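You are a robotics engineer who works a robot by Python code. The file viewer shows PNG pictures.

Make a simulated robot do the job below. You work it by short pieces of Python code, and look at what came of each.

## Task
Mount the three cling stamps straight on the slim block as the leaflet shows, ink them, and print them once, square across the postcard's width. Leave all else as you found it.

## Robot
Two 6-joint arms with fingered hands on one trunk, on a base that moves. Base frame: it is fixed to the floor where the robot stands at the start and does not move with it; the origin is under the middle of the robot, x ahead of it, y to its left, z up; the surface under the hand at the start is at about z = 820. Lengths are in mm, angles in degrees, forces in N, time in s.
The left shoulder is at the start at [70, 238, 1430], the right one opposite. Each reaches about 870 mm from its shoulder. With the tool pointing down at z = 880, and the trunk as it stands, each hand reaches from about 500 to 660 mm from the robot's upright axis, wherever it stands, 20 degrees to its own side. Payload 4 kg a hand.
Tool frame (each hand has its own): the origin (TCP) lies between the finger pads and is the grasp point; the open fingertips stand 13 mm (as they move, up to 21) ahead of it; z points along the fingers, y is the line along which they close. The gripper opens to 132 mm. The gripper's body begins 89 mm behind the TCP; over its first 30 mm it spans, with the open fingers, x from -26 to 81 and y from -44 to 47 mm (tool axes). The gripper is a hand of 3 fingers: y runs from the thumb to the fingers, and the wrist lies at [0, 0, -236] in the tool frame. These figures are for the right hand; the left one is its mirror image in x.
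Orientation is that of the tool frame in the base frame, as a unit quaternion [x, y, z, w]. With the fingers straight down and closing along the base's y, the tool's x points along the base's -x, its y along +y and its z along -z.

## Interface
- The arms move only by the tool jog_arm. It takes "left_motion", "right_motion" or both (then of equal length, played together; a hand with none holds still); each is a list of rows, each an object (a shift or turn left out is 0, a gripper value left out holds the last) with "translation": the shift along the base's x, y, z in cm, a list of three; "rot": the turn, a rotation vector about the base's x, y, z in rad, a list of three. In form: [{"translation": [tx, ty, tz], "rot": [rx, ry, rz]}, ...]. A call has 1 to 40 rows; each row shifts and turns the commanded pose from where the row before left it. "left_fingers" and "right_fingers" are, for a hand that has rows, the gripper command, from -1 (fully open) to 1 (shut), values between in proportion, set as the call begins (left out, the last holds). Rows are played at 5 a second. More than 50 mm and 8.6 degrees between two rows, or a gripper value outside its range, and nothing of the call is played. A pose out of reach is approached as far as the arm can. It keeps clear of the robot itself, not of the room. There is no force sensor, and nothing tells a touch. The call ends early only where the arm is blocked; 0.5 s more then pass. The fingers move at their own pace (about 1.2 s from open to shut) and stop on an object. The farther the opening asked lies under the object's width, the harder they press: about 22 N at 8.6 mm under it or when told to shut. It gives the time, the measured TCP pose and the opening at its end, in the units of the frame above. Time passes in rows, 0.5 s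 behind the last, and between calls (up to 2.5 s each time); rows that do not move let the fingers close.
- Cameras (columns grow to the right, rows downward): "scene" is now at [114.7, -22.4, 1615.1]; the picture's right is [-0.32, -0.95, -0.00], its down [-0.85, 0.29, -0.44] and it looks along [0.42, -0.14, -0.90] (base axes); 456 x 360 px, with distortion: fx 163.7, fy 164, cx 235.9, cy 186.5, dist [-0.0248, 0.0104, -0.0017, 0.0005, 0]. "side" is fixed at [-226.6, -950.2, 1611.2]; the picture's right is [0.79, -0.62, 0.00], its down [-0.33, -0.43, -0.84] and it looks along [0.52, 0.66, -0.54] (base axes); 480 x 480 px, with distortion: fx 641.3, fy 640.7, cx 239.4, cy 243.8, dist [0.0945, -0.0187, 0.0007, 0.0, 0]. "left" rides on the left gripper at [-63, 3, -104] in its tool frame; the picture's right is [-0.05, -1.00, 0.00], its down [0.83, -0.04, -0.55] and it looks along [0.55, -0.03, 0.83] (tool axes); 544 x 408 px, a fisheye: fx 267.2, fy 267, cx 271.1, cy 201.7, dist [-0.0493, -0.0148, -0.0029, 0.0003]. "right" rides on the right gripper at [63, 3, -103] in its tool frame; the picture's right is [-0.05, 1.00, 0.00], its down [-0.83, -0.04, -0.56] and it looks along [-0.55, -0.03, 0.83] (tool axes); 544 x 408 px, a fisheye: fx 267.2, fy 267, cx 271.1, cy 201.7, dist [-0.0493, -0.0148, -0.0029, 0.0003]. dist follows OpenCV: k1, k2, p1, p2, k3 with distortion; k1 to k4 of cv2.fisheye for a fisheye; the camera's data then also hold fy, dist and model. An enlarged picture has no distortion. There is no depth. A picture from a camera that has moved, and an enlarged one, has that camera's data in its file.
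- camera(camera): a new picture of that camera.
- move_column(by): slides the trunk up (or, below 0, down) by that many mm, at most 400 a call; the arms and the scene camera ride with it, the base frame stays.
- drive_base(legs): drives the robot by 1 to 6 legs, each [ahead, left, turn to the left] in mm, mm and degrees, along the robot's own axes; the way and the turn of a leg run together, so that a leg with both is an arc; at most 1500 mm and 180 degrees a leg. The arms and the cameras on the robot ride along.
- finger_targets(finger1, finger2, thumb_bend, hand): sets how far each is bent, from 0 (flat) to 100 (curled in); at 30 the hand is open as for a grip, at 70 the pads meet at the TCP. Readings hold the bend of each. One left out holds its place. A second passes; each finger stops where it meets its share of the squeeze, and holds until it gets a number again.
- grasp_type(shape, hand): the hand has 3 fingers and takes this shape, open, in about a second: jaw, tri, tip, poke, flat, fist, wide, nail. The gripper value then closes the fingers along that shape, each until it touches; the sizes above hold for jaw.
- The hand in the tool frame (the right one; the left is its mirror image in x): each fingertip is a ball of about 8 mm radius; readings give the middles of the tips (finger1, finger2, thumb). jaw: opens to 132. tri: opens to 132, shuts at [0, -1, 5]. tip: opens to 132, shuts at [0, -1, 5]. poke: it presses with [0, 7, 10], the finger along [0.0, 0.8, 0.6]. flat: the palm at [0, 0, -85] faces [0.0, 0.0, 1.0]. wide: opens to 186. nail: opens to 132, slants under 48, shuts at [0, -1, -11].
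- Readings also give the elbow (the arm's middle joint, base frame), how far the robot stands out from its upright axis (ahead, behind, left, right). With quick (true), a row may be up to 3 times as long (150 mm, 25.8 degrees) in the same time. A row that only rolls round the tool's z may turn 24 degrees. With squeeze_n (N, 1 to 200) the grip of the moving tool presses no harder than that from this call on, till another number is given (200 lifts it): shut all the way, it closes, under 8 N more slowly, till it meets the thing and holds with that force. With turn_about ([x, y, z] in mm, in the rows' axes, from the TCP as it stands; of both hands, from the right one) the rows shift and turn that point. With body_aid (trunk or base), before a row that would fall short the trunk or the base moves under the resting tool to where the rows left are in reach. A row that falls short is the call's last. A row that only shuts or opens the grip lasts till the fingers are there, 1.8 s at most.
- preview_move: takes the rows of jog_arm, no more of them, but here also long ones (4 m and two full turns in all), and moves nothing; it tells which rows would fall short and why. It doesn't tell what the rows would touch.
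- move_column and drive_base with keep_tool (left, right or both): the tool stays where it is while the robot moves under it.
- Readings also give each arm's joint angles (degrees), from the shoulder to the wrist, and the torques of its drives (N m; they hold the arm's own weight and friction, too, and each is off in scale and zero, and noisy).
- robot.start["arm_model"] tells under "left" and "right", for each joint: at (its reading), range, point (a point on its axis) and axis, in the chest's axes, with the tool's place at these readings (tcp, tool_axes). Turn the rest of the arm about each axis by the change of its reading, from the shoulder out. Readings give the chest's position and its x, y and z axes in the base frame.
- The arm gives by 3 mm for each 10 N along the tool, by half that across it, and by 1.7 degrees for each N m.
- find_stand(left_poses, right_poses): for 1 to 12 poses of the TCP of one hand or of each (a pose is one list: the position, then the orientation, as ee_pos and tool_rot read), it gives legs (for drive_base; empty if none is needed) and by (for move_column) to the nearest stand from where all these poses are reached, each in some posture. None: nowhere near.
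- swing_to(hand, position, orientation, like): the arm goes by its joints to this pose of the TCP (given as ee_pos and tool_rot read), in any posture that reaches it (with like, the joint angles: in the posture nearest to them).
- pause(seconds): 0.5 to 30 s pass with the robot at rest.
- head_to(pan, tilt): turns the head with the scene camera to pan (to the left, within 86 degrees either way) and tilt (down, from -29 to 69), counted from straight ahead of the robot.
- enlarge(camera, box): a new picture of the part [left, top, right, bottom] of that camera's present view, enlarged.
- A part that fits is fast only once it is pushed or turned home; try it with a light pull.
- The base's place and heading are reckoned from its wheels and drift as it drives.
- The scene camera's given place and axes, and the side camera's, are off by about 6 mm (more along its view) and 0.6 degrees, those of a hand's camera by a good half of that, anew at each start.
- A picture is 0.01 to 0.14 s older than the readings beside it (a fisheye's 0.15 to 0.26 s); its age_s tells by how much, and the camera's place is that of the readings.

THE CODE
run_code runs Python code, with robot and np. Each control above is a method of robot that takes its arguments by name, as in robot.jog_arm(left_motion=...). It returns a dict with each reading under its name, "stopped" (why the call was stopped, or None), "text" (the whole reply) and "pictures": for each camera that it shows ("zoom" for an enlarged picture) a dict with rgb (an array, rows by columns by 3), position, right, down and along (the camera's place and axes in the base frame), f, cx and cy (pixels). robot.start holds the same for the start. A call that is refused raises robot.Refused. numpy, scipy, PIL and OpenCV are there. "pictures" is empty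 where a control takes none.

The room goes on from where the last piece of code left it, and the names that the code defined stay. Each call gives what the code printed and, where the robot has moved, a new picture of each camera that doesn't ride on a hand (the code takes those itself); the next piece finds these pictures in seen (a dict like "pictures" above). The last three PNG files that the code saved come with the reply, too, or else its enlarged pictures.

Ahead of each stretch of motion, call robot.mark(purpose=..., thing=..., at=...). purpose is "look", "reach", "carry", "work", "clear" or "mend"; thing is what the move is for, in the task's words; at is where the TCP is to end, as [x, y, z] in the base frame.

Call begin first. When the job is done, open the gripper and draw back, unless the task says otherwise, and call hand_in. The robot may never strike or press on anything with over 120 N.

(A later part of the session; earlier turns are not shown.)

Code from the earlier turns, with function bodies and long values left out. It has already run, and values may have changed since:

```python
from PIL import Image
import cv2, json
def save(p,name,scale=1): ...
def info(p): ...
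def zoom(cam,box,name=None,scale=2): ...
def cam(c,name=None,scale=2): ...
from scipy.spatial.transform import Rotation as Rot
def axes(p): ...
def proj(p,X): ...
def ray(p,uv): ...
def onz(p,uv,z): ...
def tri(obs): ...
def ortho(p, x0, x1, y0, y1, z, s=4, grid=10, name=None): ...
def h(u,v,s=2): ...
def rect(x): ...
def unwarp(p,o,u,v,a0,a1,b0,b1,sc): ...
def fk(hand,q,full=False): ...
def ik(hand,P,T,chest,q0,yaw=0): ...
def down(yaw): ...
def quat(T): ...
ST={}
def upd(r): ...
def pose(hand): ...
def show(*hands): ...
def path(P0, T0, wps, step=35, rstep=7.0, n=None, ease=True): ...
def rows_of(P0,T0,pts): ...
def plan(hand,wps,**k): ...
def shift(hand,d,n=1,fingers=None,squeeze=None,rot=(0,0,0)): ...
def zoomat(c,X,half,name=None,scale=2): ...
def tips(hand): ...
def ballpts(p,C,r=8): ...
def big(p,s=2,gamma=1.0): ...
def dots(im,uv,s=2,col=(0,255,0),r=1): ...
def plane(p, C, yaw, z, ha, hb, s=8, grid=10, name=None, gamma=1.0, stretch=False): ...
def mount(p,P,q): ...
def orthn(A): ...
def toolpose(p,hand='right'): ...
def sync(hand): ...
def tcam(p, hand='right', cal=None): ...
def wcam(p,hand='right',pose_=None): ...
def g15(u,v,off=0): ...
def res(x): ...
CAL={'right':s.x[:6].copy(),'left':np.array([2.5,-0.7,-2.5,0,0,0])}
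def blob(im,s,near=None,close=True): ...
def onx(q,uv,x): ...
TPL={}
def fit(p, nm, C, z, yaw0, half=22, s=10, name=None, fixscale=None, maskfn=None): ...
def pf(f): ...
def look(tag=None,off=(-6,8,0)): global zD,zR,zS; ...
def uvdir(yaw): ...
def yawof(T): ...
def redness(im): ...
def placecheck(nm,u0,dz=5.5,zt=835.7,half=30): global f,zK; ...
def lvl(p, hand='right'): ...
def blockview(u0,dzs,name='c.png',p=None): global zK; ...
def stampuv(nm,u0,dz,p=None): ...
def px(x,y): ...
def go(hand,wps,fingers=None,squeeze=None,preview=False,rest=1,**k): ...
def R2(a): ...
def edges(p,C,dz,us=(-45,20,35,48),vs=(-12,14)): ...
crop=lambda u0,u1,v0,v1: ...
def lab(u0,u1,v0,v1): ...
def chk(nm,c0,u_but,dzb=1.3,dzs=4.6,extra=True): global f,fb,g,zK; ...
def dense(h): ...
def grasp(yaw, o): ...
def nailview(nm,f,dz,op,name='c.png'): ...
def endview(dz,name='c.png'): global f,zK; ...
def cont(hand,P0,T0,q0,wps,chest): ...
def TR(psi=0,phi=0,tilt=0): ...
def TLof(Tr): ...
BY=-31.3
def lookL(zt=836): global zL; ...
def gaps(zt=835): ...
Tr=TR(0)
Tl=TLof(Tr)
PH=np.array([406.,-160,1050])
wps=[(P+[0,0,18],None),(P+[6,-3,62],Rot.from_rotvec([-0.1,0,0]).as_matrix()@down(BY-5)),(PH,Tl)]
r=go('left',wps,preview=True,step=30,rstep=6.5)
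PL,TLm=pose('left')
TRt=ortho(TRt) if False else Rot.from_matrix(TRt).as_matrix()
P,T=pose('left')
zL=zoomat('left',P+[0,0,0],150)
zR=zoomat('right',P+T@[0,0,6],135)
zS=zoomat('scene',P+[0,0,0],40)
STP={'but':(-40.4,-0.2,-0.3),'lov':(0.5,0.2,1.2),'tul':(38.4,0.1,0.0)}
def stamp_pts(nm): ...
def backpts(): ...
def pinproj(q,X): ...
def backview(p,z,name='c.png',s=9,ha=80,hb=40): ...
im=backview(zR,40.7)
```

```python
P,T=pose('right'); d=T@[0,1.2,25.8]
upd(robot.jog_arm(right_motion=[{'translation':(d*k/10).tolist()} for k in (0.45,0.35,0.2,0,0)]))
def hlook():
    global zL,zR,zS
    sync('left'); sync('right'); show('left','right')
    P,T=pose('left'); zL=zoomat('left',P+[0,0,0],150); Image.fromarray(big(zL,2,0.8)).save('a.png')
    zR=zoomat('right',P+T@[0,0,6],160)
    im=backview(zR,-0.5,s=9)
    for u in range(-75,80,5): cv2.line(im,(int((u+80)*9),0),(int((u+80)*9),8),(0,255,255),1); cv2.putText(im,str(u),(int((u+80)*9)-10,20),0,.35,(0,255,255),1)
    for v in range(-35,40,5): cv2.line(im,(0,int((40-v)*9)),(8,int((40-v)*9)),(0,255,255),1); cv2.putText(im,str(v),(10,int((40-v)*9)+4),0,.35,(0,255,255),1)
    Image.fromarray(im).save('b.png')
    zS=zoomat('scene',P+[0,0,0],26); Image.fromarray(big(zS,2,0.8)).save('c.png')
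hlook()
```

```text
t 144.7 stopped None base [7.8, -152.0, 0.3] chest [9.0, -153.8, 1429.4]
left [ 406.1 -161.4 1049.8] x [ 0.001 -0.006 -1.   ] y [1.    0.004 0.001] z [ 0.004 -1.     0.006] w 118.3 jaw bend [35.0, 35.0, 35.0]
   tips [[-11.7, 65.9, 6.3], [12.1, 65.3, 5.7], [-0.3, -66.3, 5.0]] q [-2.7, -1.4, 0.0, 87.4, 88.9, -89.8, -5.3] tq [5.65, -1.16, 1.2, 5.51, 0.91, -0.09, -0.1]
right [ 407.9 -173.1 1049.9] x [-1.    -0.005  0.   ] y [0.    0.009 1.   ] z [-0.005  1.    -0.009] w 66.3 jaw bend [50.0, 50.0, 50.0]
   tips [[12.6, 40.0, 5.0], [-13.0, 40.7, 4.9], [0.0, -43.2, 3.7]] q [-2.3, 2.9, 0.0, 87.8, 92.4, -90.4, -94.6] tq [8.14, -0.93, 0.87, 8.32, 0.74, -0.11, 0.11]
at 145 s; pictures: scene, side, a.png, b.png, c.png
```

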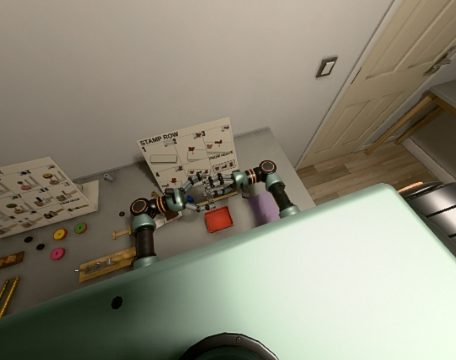

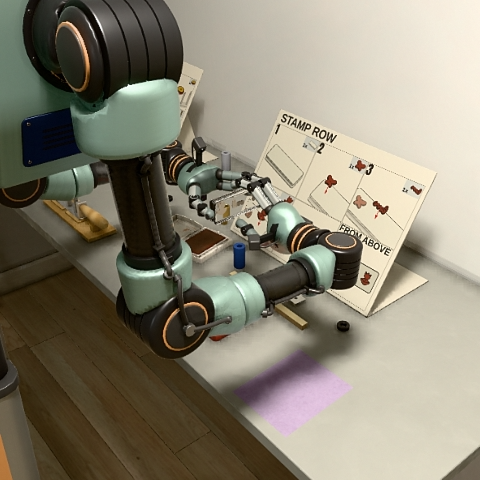

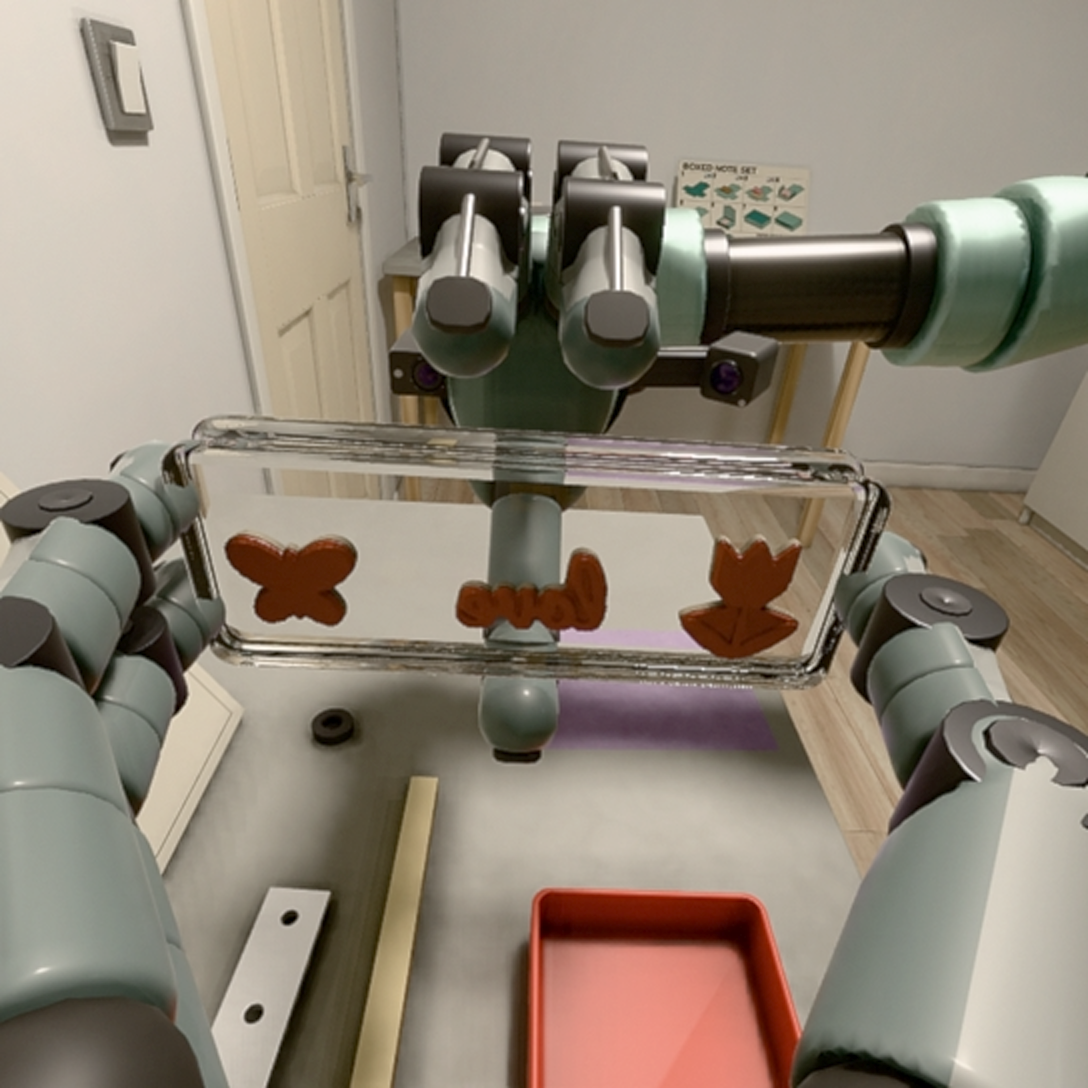

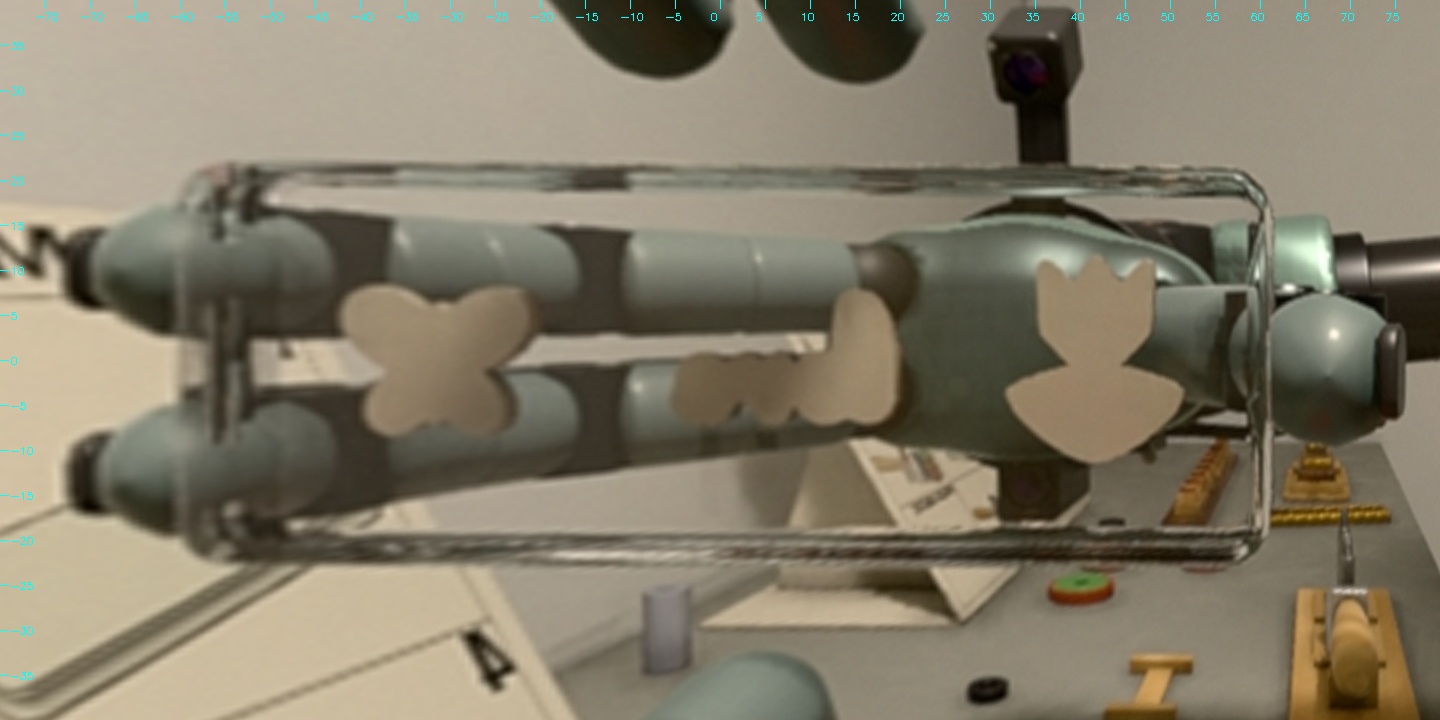

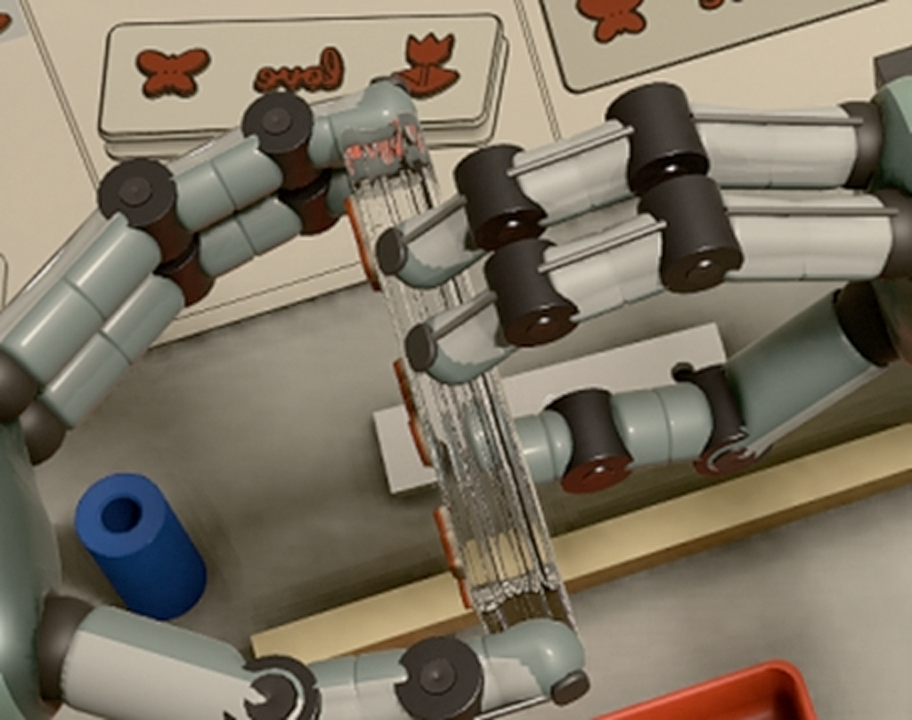

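```python
upd(robot.jog_arm(right_motion=[{'translation':[0,0,0]},{'translation':[0,0,0]}],right_fingers=1,squeeze_n=200))
hlook()
```

```text
t 146.4 stopped None base [7.8, -152.0, 0.3] chest [9.0, -153.7, 1429.4]
left [ 406.3 -160.5 1050. ] x [-0.    -0.003 -1.   ] y [ 1.     0.004 -0.   ] z [ 0.004 -1.     0.003] w 117.7 jaw bend [35.0, 36.0, 35.0]
   tips [[-12.0, 65.0, 7.4], [12.1, 65.3, 5.7], [0.6, -66.8, 4.7]] q [-2.7, -1.6, 0.0, 87.4, 88.8, -89.8, -5.3] tq [5.35, -0.43, 1.03, 5.47, 0.68, -0.09, -0.15]
right [ 407.4 -173.2 1050.3] x [-1.    -0.006  0.   ] y [-0.     0.007  1.   ] z [-0.006  1.    -0.007] w 38.6 jaw bend [58.0, 58.0, 58.0]
   tips [[11.6, 27.2, 4.7], [-12.1, 27.7, 5.3], [-0.6, -26.7, 3.5]] q [-2.3, 2.8, 0.0, 87.8, 92.2, -90.3, -94.6] tq [7.96, 0.2, 0.8, 8.2, 0.93, -0.12, 0.06]
at 146 s; pictures: scene, side, a.png, b.png, c.png
```

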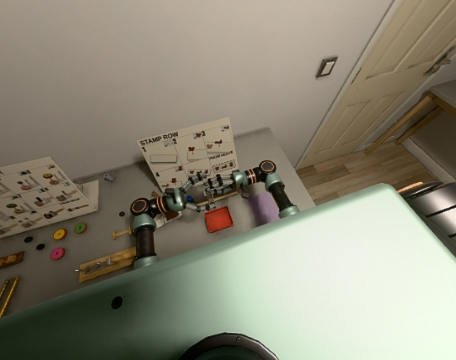

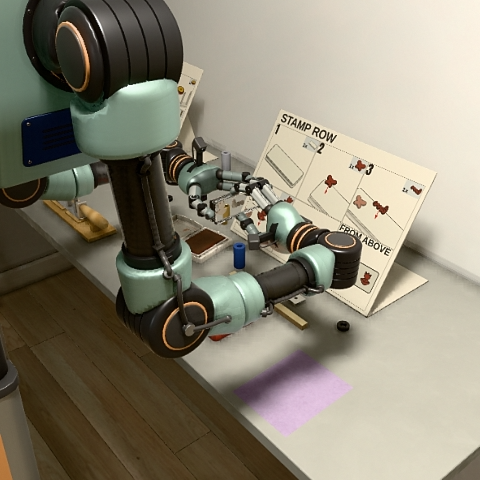

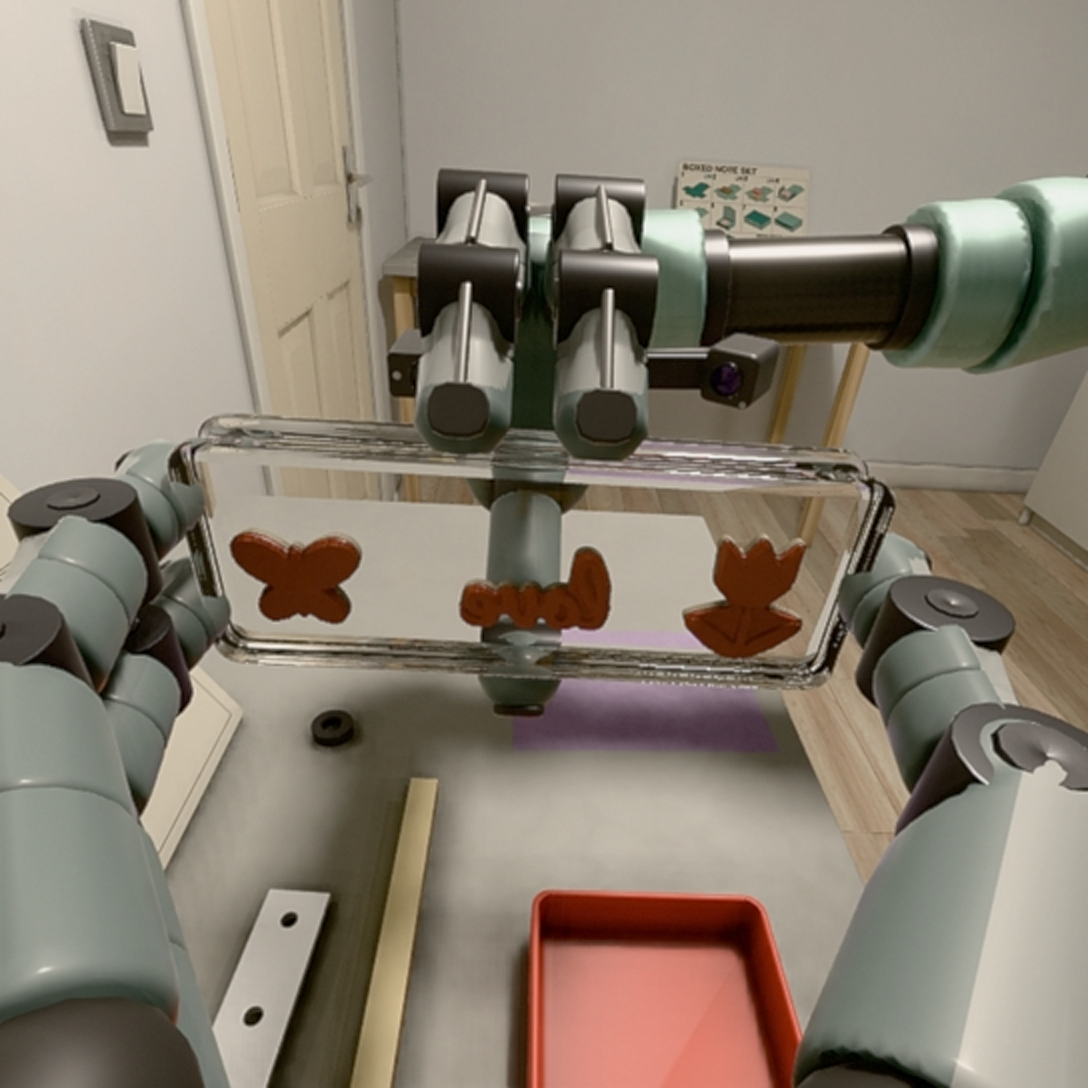

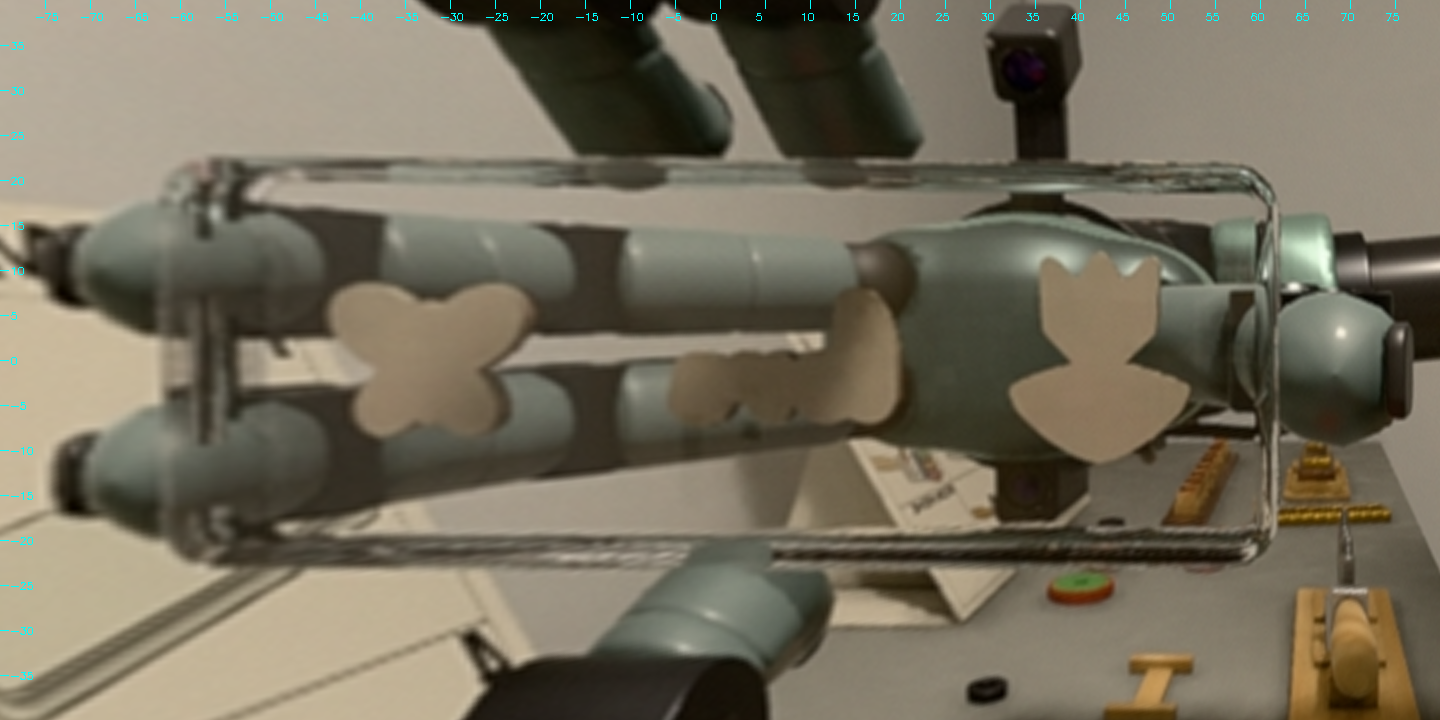

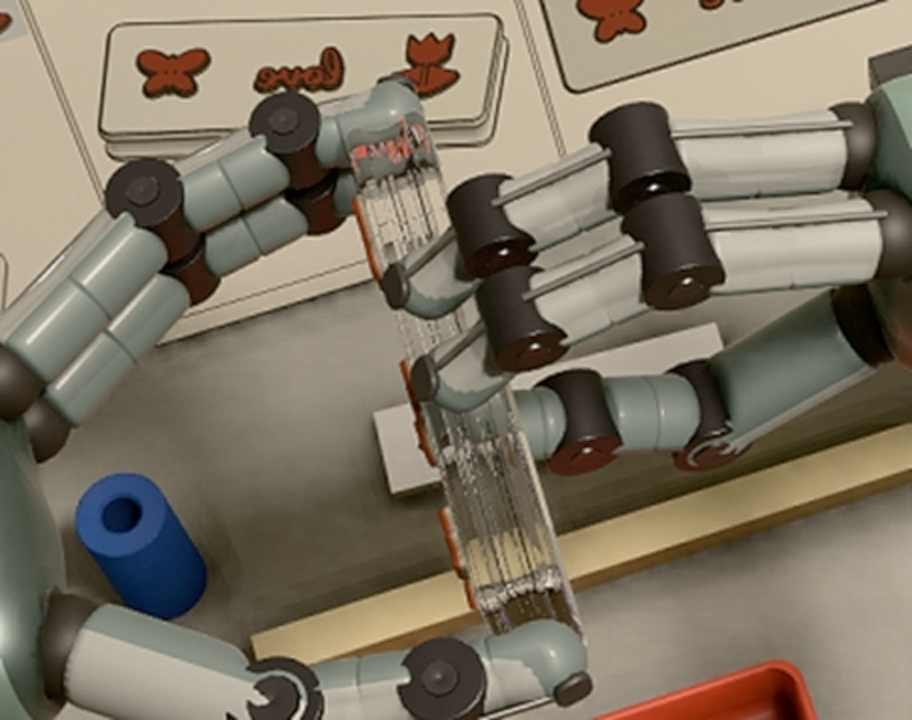

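```python
P,T=pose('left'); robot.mark(purpose='clear',thing='slim block',at=(P+[0,90,0]).tolist())
d=-T[:,2]
rows=[{'translation':[0,0,0]}]+[{'translation':(d*k/10).tolist()} for k in (10,20,28,22,10)]
upd(robot.jog_arm(left_motion=rows,left_fingers=-1))
sync('left'); sync('right'); show('left','right')
P,T=pose('right'); zL=zoomat('left',P+[0,15,0],80); Image.fromarray(big(zL,2,0.8)).save('a.png'); zLdry=zL
def bview(name='b.png',z=-2.0):
    global zR
    P,T=pose('right'); zR=zoomat('right',P+T@[0,0,6],160)
    im=backview(zR,z,s=9)
    for u in range(-75,80,5): cv2.line(im,(int((u+80)*9),0),(int((u+80)*9),8),(0,255,255),1); cv2.putText(im,str(u),(int((u+80)*9)-10,20),0,.35,(0,255,255),1)
    for v in range(-35,40,5): cv2.line(im,(0,int((40-v)*9)),(8,int((40-v)*9)),(0,255,255),1); cv2.putText(im,str(v),(10,int((40-v)*9)+4),0,.35,(0,255,255),1)
    Image.fromarray(im).save(name); return im
bview(); zRdry=zR
zS=zoomat('scene',P+[0,10,0],22); Image.fromarray(big(zS,2,0.8)).save('c.png')
```

```text
t 149.6 stopped None base [7.8, -152.0, 0.3] chest [9.0, -153.3, 1429.4]
left [ 405.9  -69.7 1049. ] x [-0.001 -0.004 -1.   ] y [ 1.     0.004 -0.001] z [ 0.004 -1.     0.004] w 132.0 jaw bend [30.0, 30.0, 30.0]
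   tips [[-12.9, 74.1, 4.7], [11.9, 73.3, 5.2], [-0.3, -75.1, 4.0]] q [-2.5, 12.3, 0.0, 85.4, 102.6, -90.9, -7.0] tq [4.99, 2.59, 1.18, 5.34, 0.62, -0.16, -0.13]
right [ 408.  -173.7 1050.8] x [-1.    -0.006 -0.001] y [-0.001  0.009  1.   ] z [-0.006  1.    -0.009] w 37.7 jaw bend [59.0, 59.0, 59.0]
   tips [[11.6, 27.2, 4.7], [-12.1, 27.7, 5.3], [-0.6, -26.7, 3.5]] q [-2.3, 2.9, 0.0, 87.8, 92.4, -90.4, -94.6] tq [8.19, -0.63, 0.67, 7.98, 1.02, -0.07, 0.08]
at 150 s; pictures: scene, side, a.png, b.png, c.png
```

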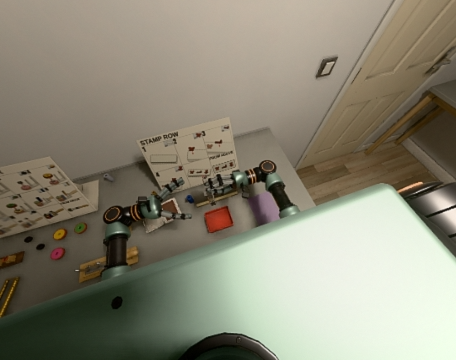

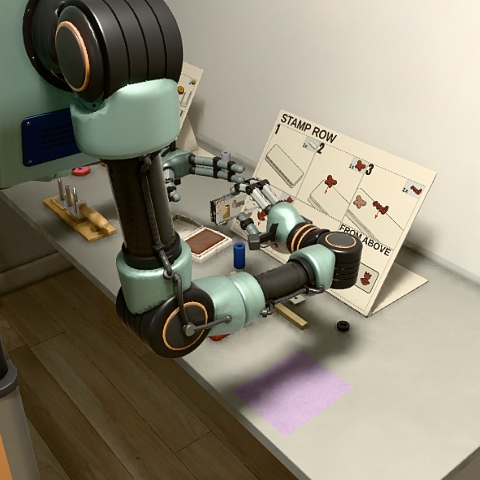

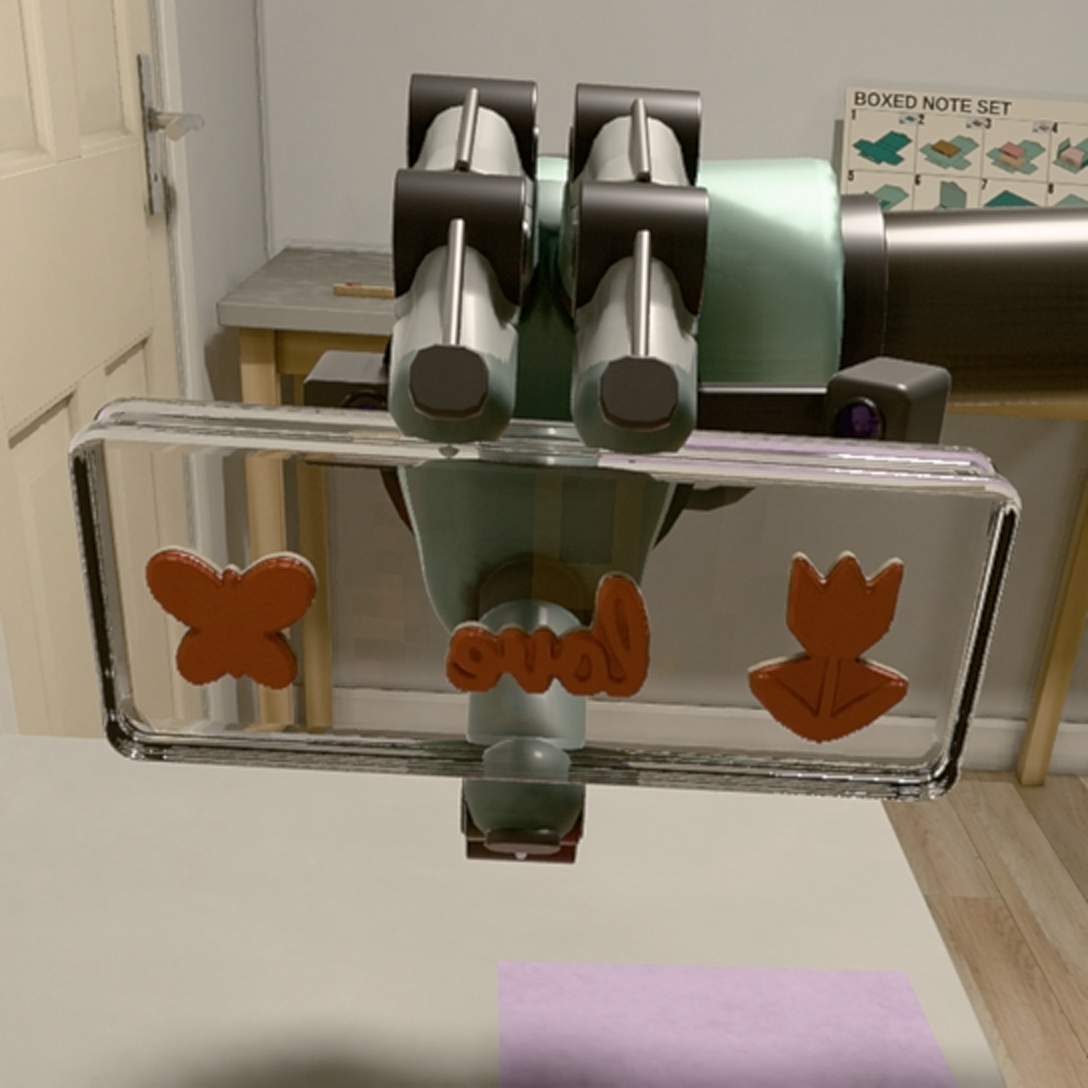

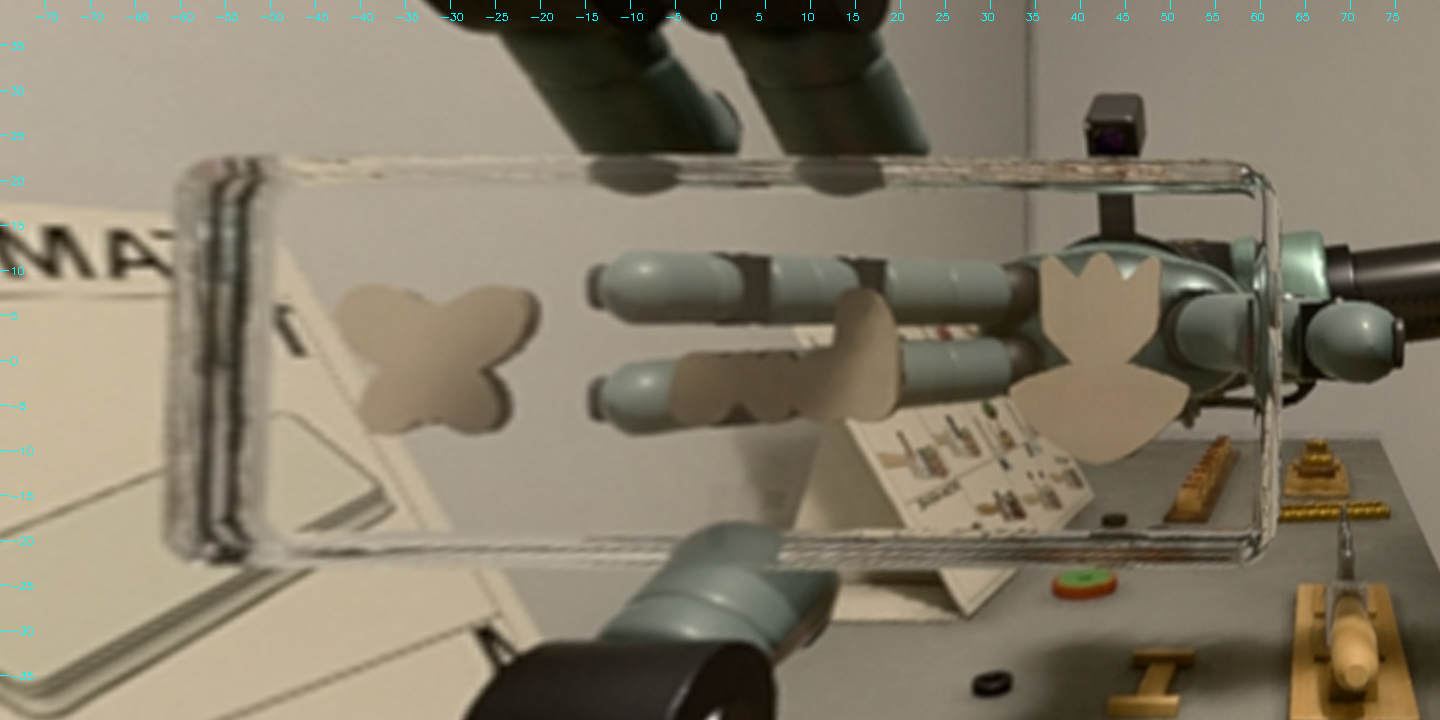

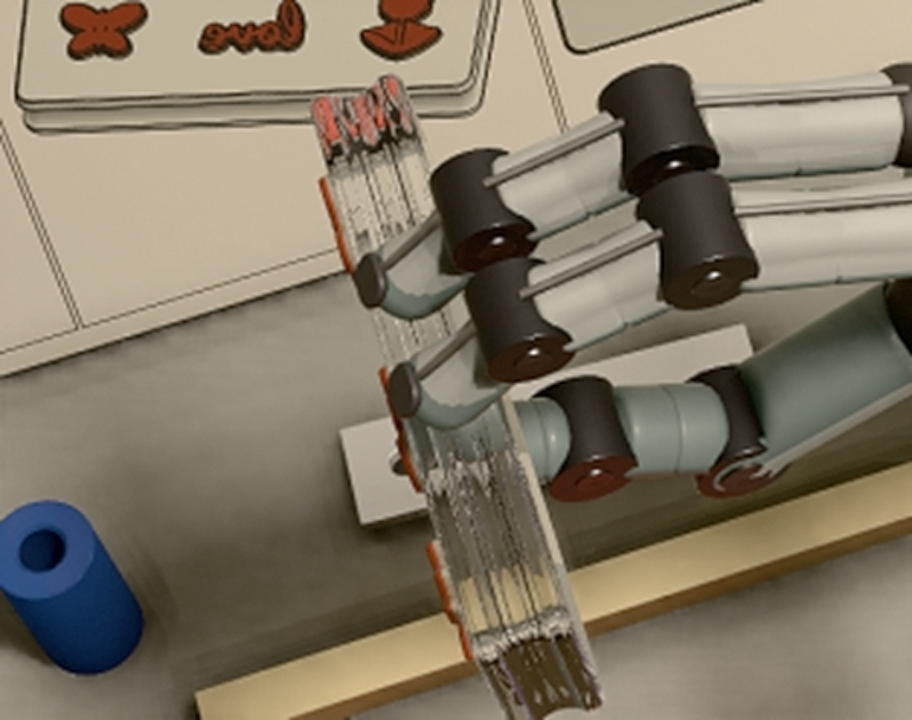

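```python
PR,TRn=pose('right'); qR=ST['right_joint angles']; bx,by,bh=ST['robot x, y, heading']
for yb in (200,230,260):
    ch=np.array([8,yb,1430.]); off=np.array([0,yb-by,0])
    a=cont('right',PR+off,TRn,qR,[((467,57,880),down(10)),((467,57,845),None)],ch)
    b=cont('right',[467,57,880],down(10),a[0],[((400,-170,920),down(-40)),((328,-400,870),down(-88)),((328,-400,828),None)],ch)
    print(yb,'pad',a[0].round(),np.round(a[1:],1),'card',b[0].round(),np.round(b[1:],1))
    wps=[(np.array([450,30+(yb-230)*0,960])-off,Rot.from_rotvec([0.5,0,0]).as_matrix()@down(8)),(np.array([467,57,880])-off,down(10)),(np.array([467,57,845])-off,None),(np.array([400,-170,920])-off,down(-40)),(np.array([328,-400,870])-off,down(-88)),(np.array([328,-400,828])-off,None)]
    r=go('right',wps,preview=True,step=45,rstep=8)
zP=zoomat('side',[461,65,836],45); zC=zoomat('side',[322,-392,821],72)
_=plane(zP,[467-6,57+8],10,836,70,75,s=7,grid=10,name='a.png',gamma=.8)
_=plane(zC,[328-6,-400+8],0,821,90,100,s=5,grid=10,name='b.png',gamma=.8)
```

```text
200 pad [  9. -13.   0.  78. -13. -87. -97.] [ 0.   9.2 10.6 87. ] card [ -7.  47.   0.  62.  54. -65. -24.] [ 0.  10.9 10.  65.3]
30 rows: right hand would fall short: row 12, 13 (row 12: the arm would meet the robot's body; short by 6.0 mm and 2.0 degrees; another posture of the arm reaches the last pose; with body_aid the robot looks for a place from which the rows are in reach)
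right fingertips at the last pose, as now bent (base frame): [[352.0, -738.0, 824.0], [353.0, -762.0, 824.0], [299.0, -752.0, 825.0]]
230 pad [  9.  -9.   0.  79.  -9. -88. -98.] [ 0.  10.7 10.6 87.9] card [ -2.  48.   0.  54.  55. -65. -31.] [ 0.  14.1  9.6 64.7]
30 rows: right hand would fall short: row 13 (row 13: the arm would meet the robot's body; short by 4.0 mm and 1.0 degrees; another posture of the arm reaches the last pose; with body_aid the robot looks for a place from which the rows are in reach)
right fingertips at the last pose, as now bent (base frame): [[352.0, -768.0, 824.0], [353.0, -792.0, 824.0], [299.0, -782.0, 825.0]]
260 pad [  9.  -5.   0.  80.  -5. -89. -99.] [ 0.  11.5 10.7 88.5] card [  5.  48.   0.  42.  55. -64. -39.] [ 0.  15.2  9.3 64. ]
30 rows: every row is in reach
right fingertips at the last pose, as now bent (base frame): [[352.0, -798.0, 824.0], [353.0, -822.0, 824.0], [299.0, -812.0, 825.0]]
at 150 s; pictures: scene, side, a.png, b.png
```

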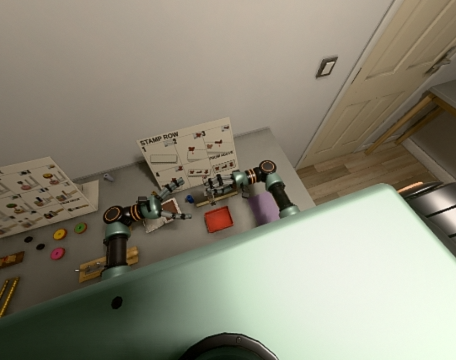

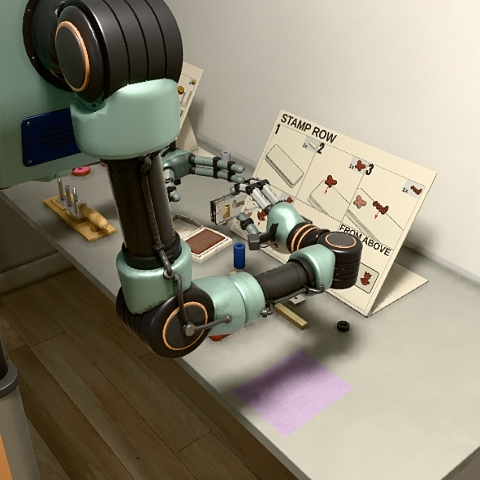

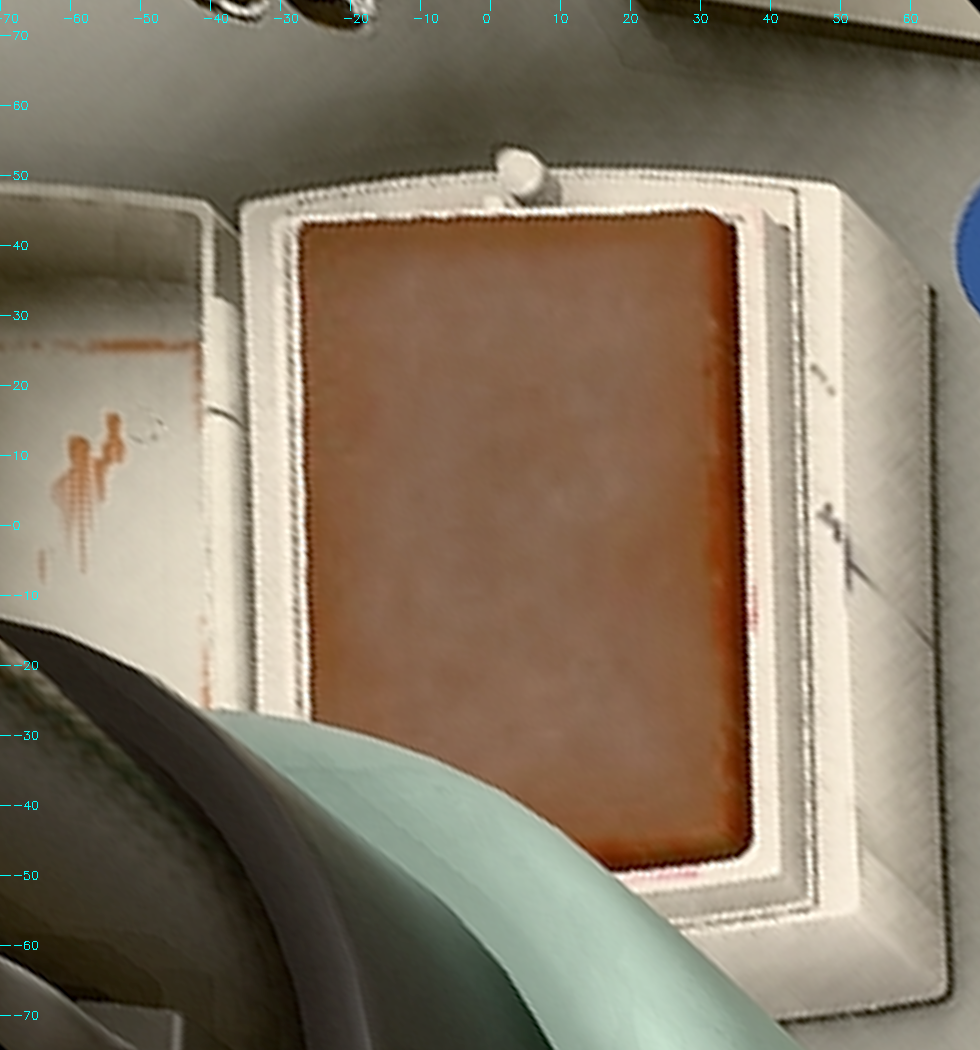

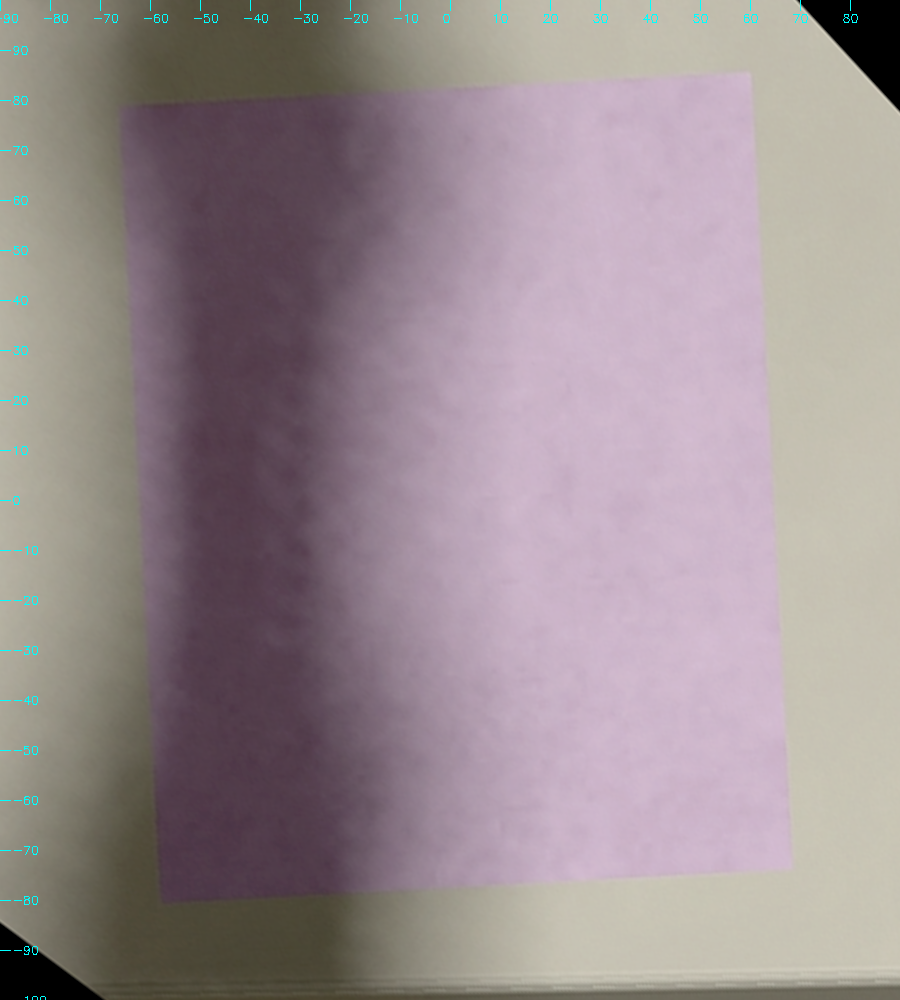

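```python
def Tb(yaw,al=-1.3): return down(yaw)@Rot.from_euler('x',al,degrees=True).as_matrix()
PADC=np.array([467.,56.]); PADY=11.5; Ua,Vb=uvdir(PADY); print(Ua,Vb)
tgp=PADC+13*Ua-10*Vb
robot.mark(purpose='carry',thing='slim block',at=[tgp[0],tgp[1],851])
bx,by,bh=ST['robot x, y, heading']; d=R2(-bh)@(np.array([8,260.])-[bx,by])
r=upd(robot.drive_base(legs=[[float(d[0]),float(d[1]),float(-bh)]])); sync('right'); show('left','right')
wps=[((448,75,945),Rot.from_rotvec([0.38,0,0]).as_matrix()@down(9)),((tgp[0],tgp[1],868),Tb(PADY))]
r=go('right',wps,preview=True,step=32,rstep=6.5)
```

```text
[ 0.19936793 -0.9799247 ] [0.9799247  0.19936793]
t 152.3 stopped None base [9.3, 263.9, -0.2] chest [11.4, 264.9, 1429.5]
left [ 406.5  346.1 1048.4] x [ 0.    -0.004 -1.   ] y [1. 0. 0.] z [ 0.    -1.     0.004] w 132.0 jaw bend [30.0, 30.0, 30.0]
   tips [[-12.9, 74.1, 4.7], [11.9, 73.3, 5.2], [-0.3, -75.1, 4.0]] q [-2.5, 12.3, 0.0, 85.4, 102.6, -90.9, -7.0] tq [5.44, 3.31, 0.86, 4.88, 0.77, -0.23, -0.17]
right [ 408.9  242.8 1050. ] x [-1.    -0.003  0.001] y [0.001 0.008 1.   ] z [-0.003  1.    -0.008] w 37.7 jaw bend [59.0, 59.0, 59.0]
   tips [[11.6, 27.2, 4.7], [-12.1, 27.7, 5.3], [-0.6, -26.7, 3.5]] q [-2.4, 2.9, 0.0, 87.8, 92.4, -90.4, -94.7] tq [7.66, -1.27, 0.7, 8.65, 0.99, -0.06, 0.16]
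16 rows: every row is in reach
right fingertips at the last pose, as now bent (base frame): [[441.0, 69.0, 864.0], [465.0, 74.0, 864.0], [464.0, 18.0, 864.0]]
at 152 s; pictures: scene, side
```

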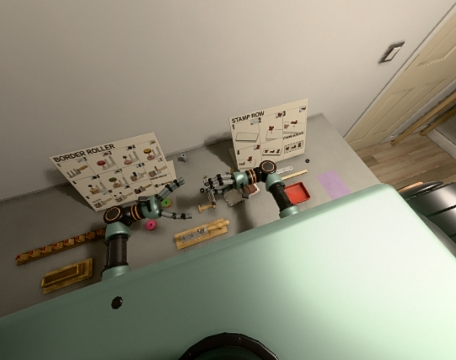

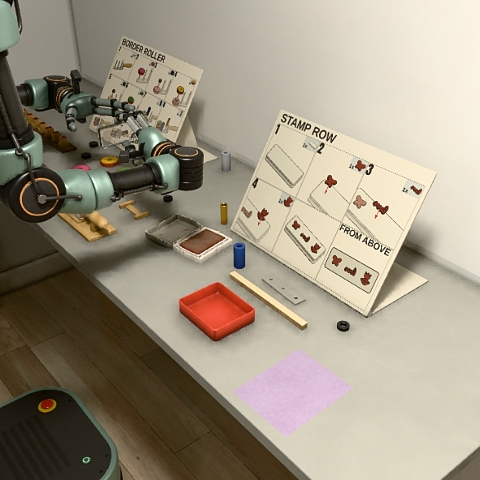

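```python
zPside=zoomat('side',[461,65,836],40); zPleft=zoomat('left',[467,56,836],46); zPdry=zPside
Image.fromarray(big(zPleft,2,0.8)).save('d.png')
go('right',wps,step=32,rstep=6.5,rest=3)
sync('right'); show('right'); P,T=pose('right')
zR=zoomat('right',P+T@[0,0,15],160)
_=plane(wcam(zR),PADC,PADY,836,60,80,s=6,grid=10,name='a.png',gamma=.8)
zD=zoomat('side',P+[-6,8,-20],45); Image.fromarray(big(zD,2,0.8)).save('b.png')
```

```text
t 156.1 stopped None base [9.4, 264.2, -0.2] chest [12.1, 267.8, 1429.8]
right [459.   45.4 869.1] x [-0.979 -0.203 -0.   ] y [-0.203  0.979  0.022] z [-0.004  0.022 -1.   ] w 37.1 jaw bend [59.0, 59.0, 59.0]
   tips [[11.7, 25.9, 5.0], [-12.7, 26.5, 4.9], [-0.6, -26.7, 3.5]] q [6.0, -1.8, 0.0, 87.8, -0.5, -93.9, -101.7] tq [10.84, -1.05, 0.52, 7.99, 0.01, 0.04, 0.11]
t 156.1 stopped None base [9.4, 264.2, -0.2] chest [12.1, 267.8, 1429.8]
right [459.2  45.1 868.3] x [-0.979 -0.204 -0.   ] y [-0.204  0.979  0.023] z [-0.004  0.023 -1.   ] w 37.1 jaw bend [59.0, 59.0, 59.0]
   tips [[11.7, 25.9, 5.0], [-12.7, 26.5, 4.9], [-0.6, -26.7, 3.5]] q [6.0, -1.8, 0.0, 87.8, -0.5, -93.9, -101.7] tq [10.84, -1.05, 0.52, 7.99, 0.01, 0.04, 0.11]
at 156 s; pictures: scene, side, d.png, a.png, b.png
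```

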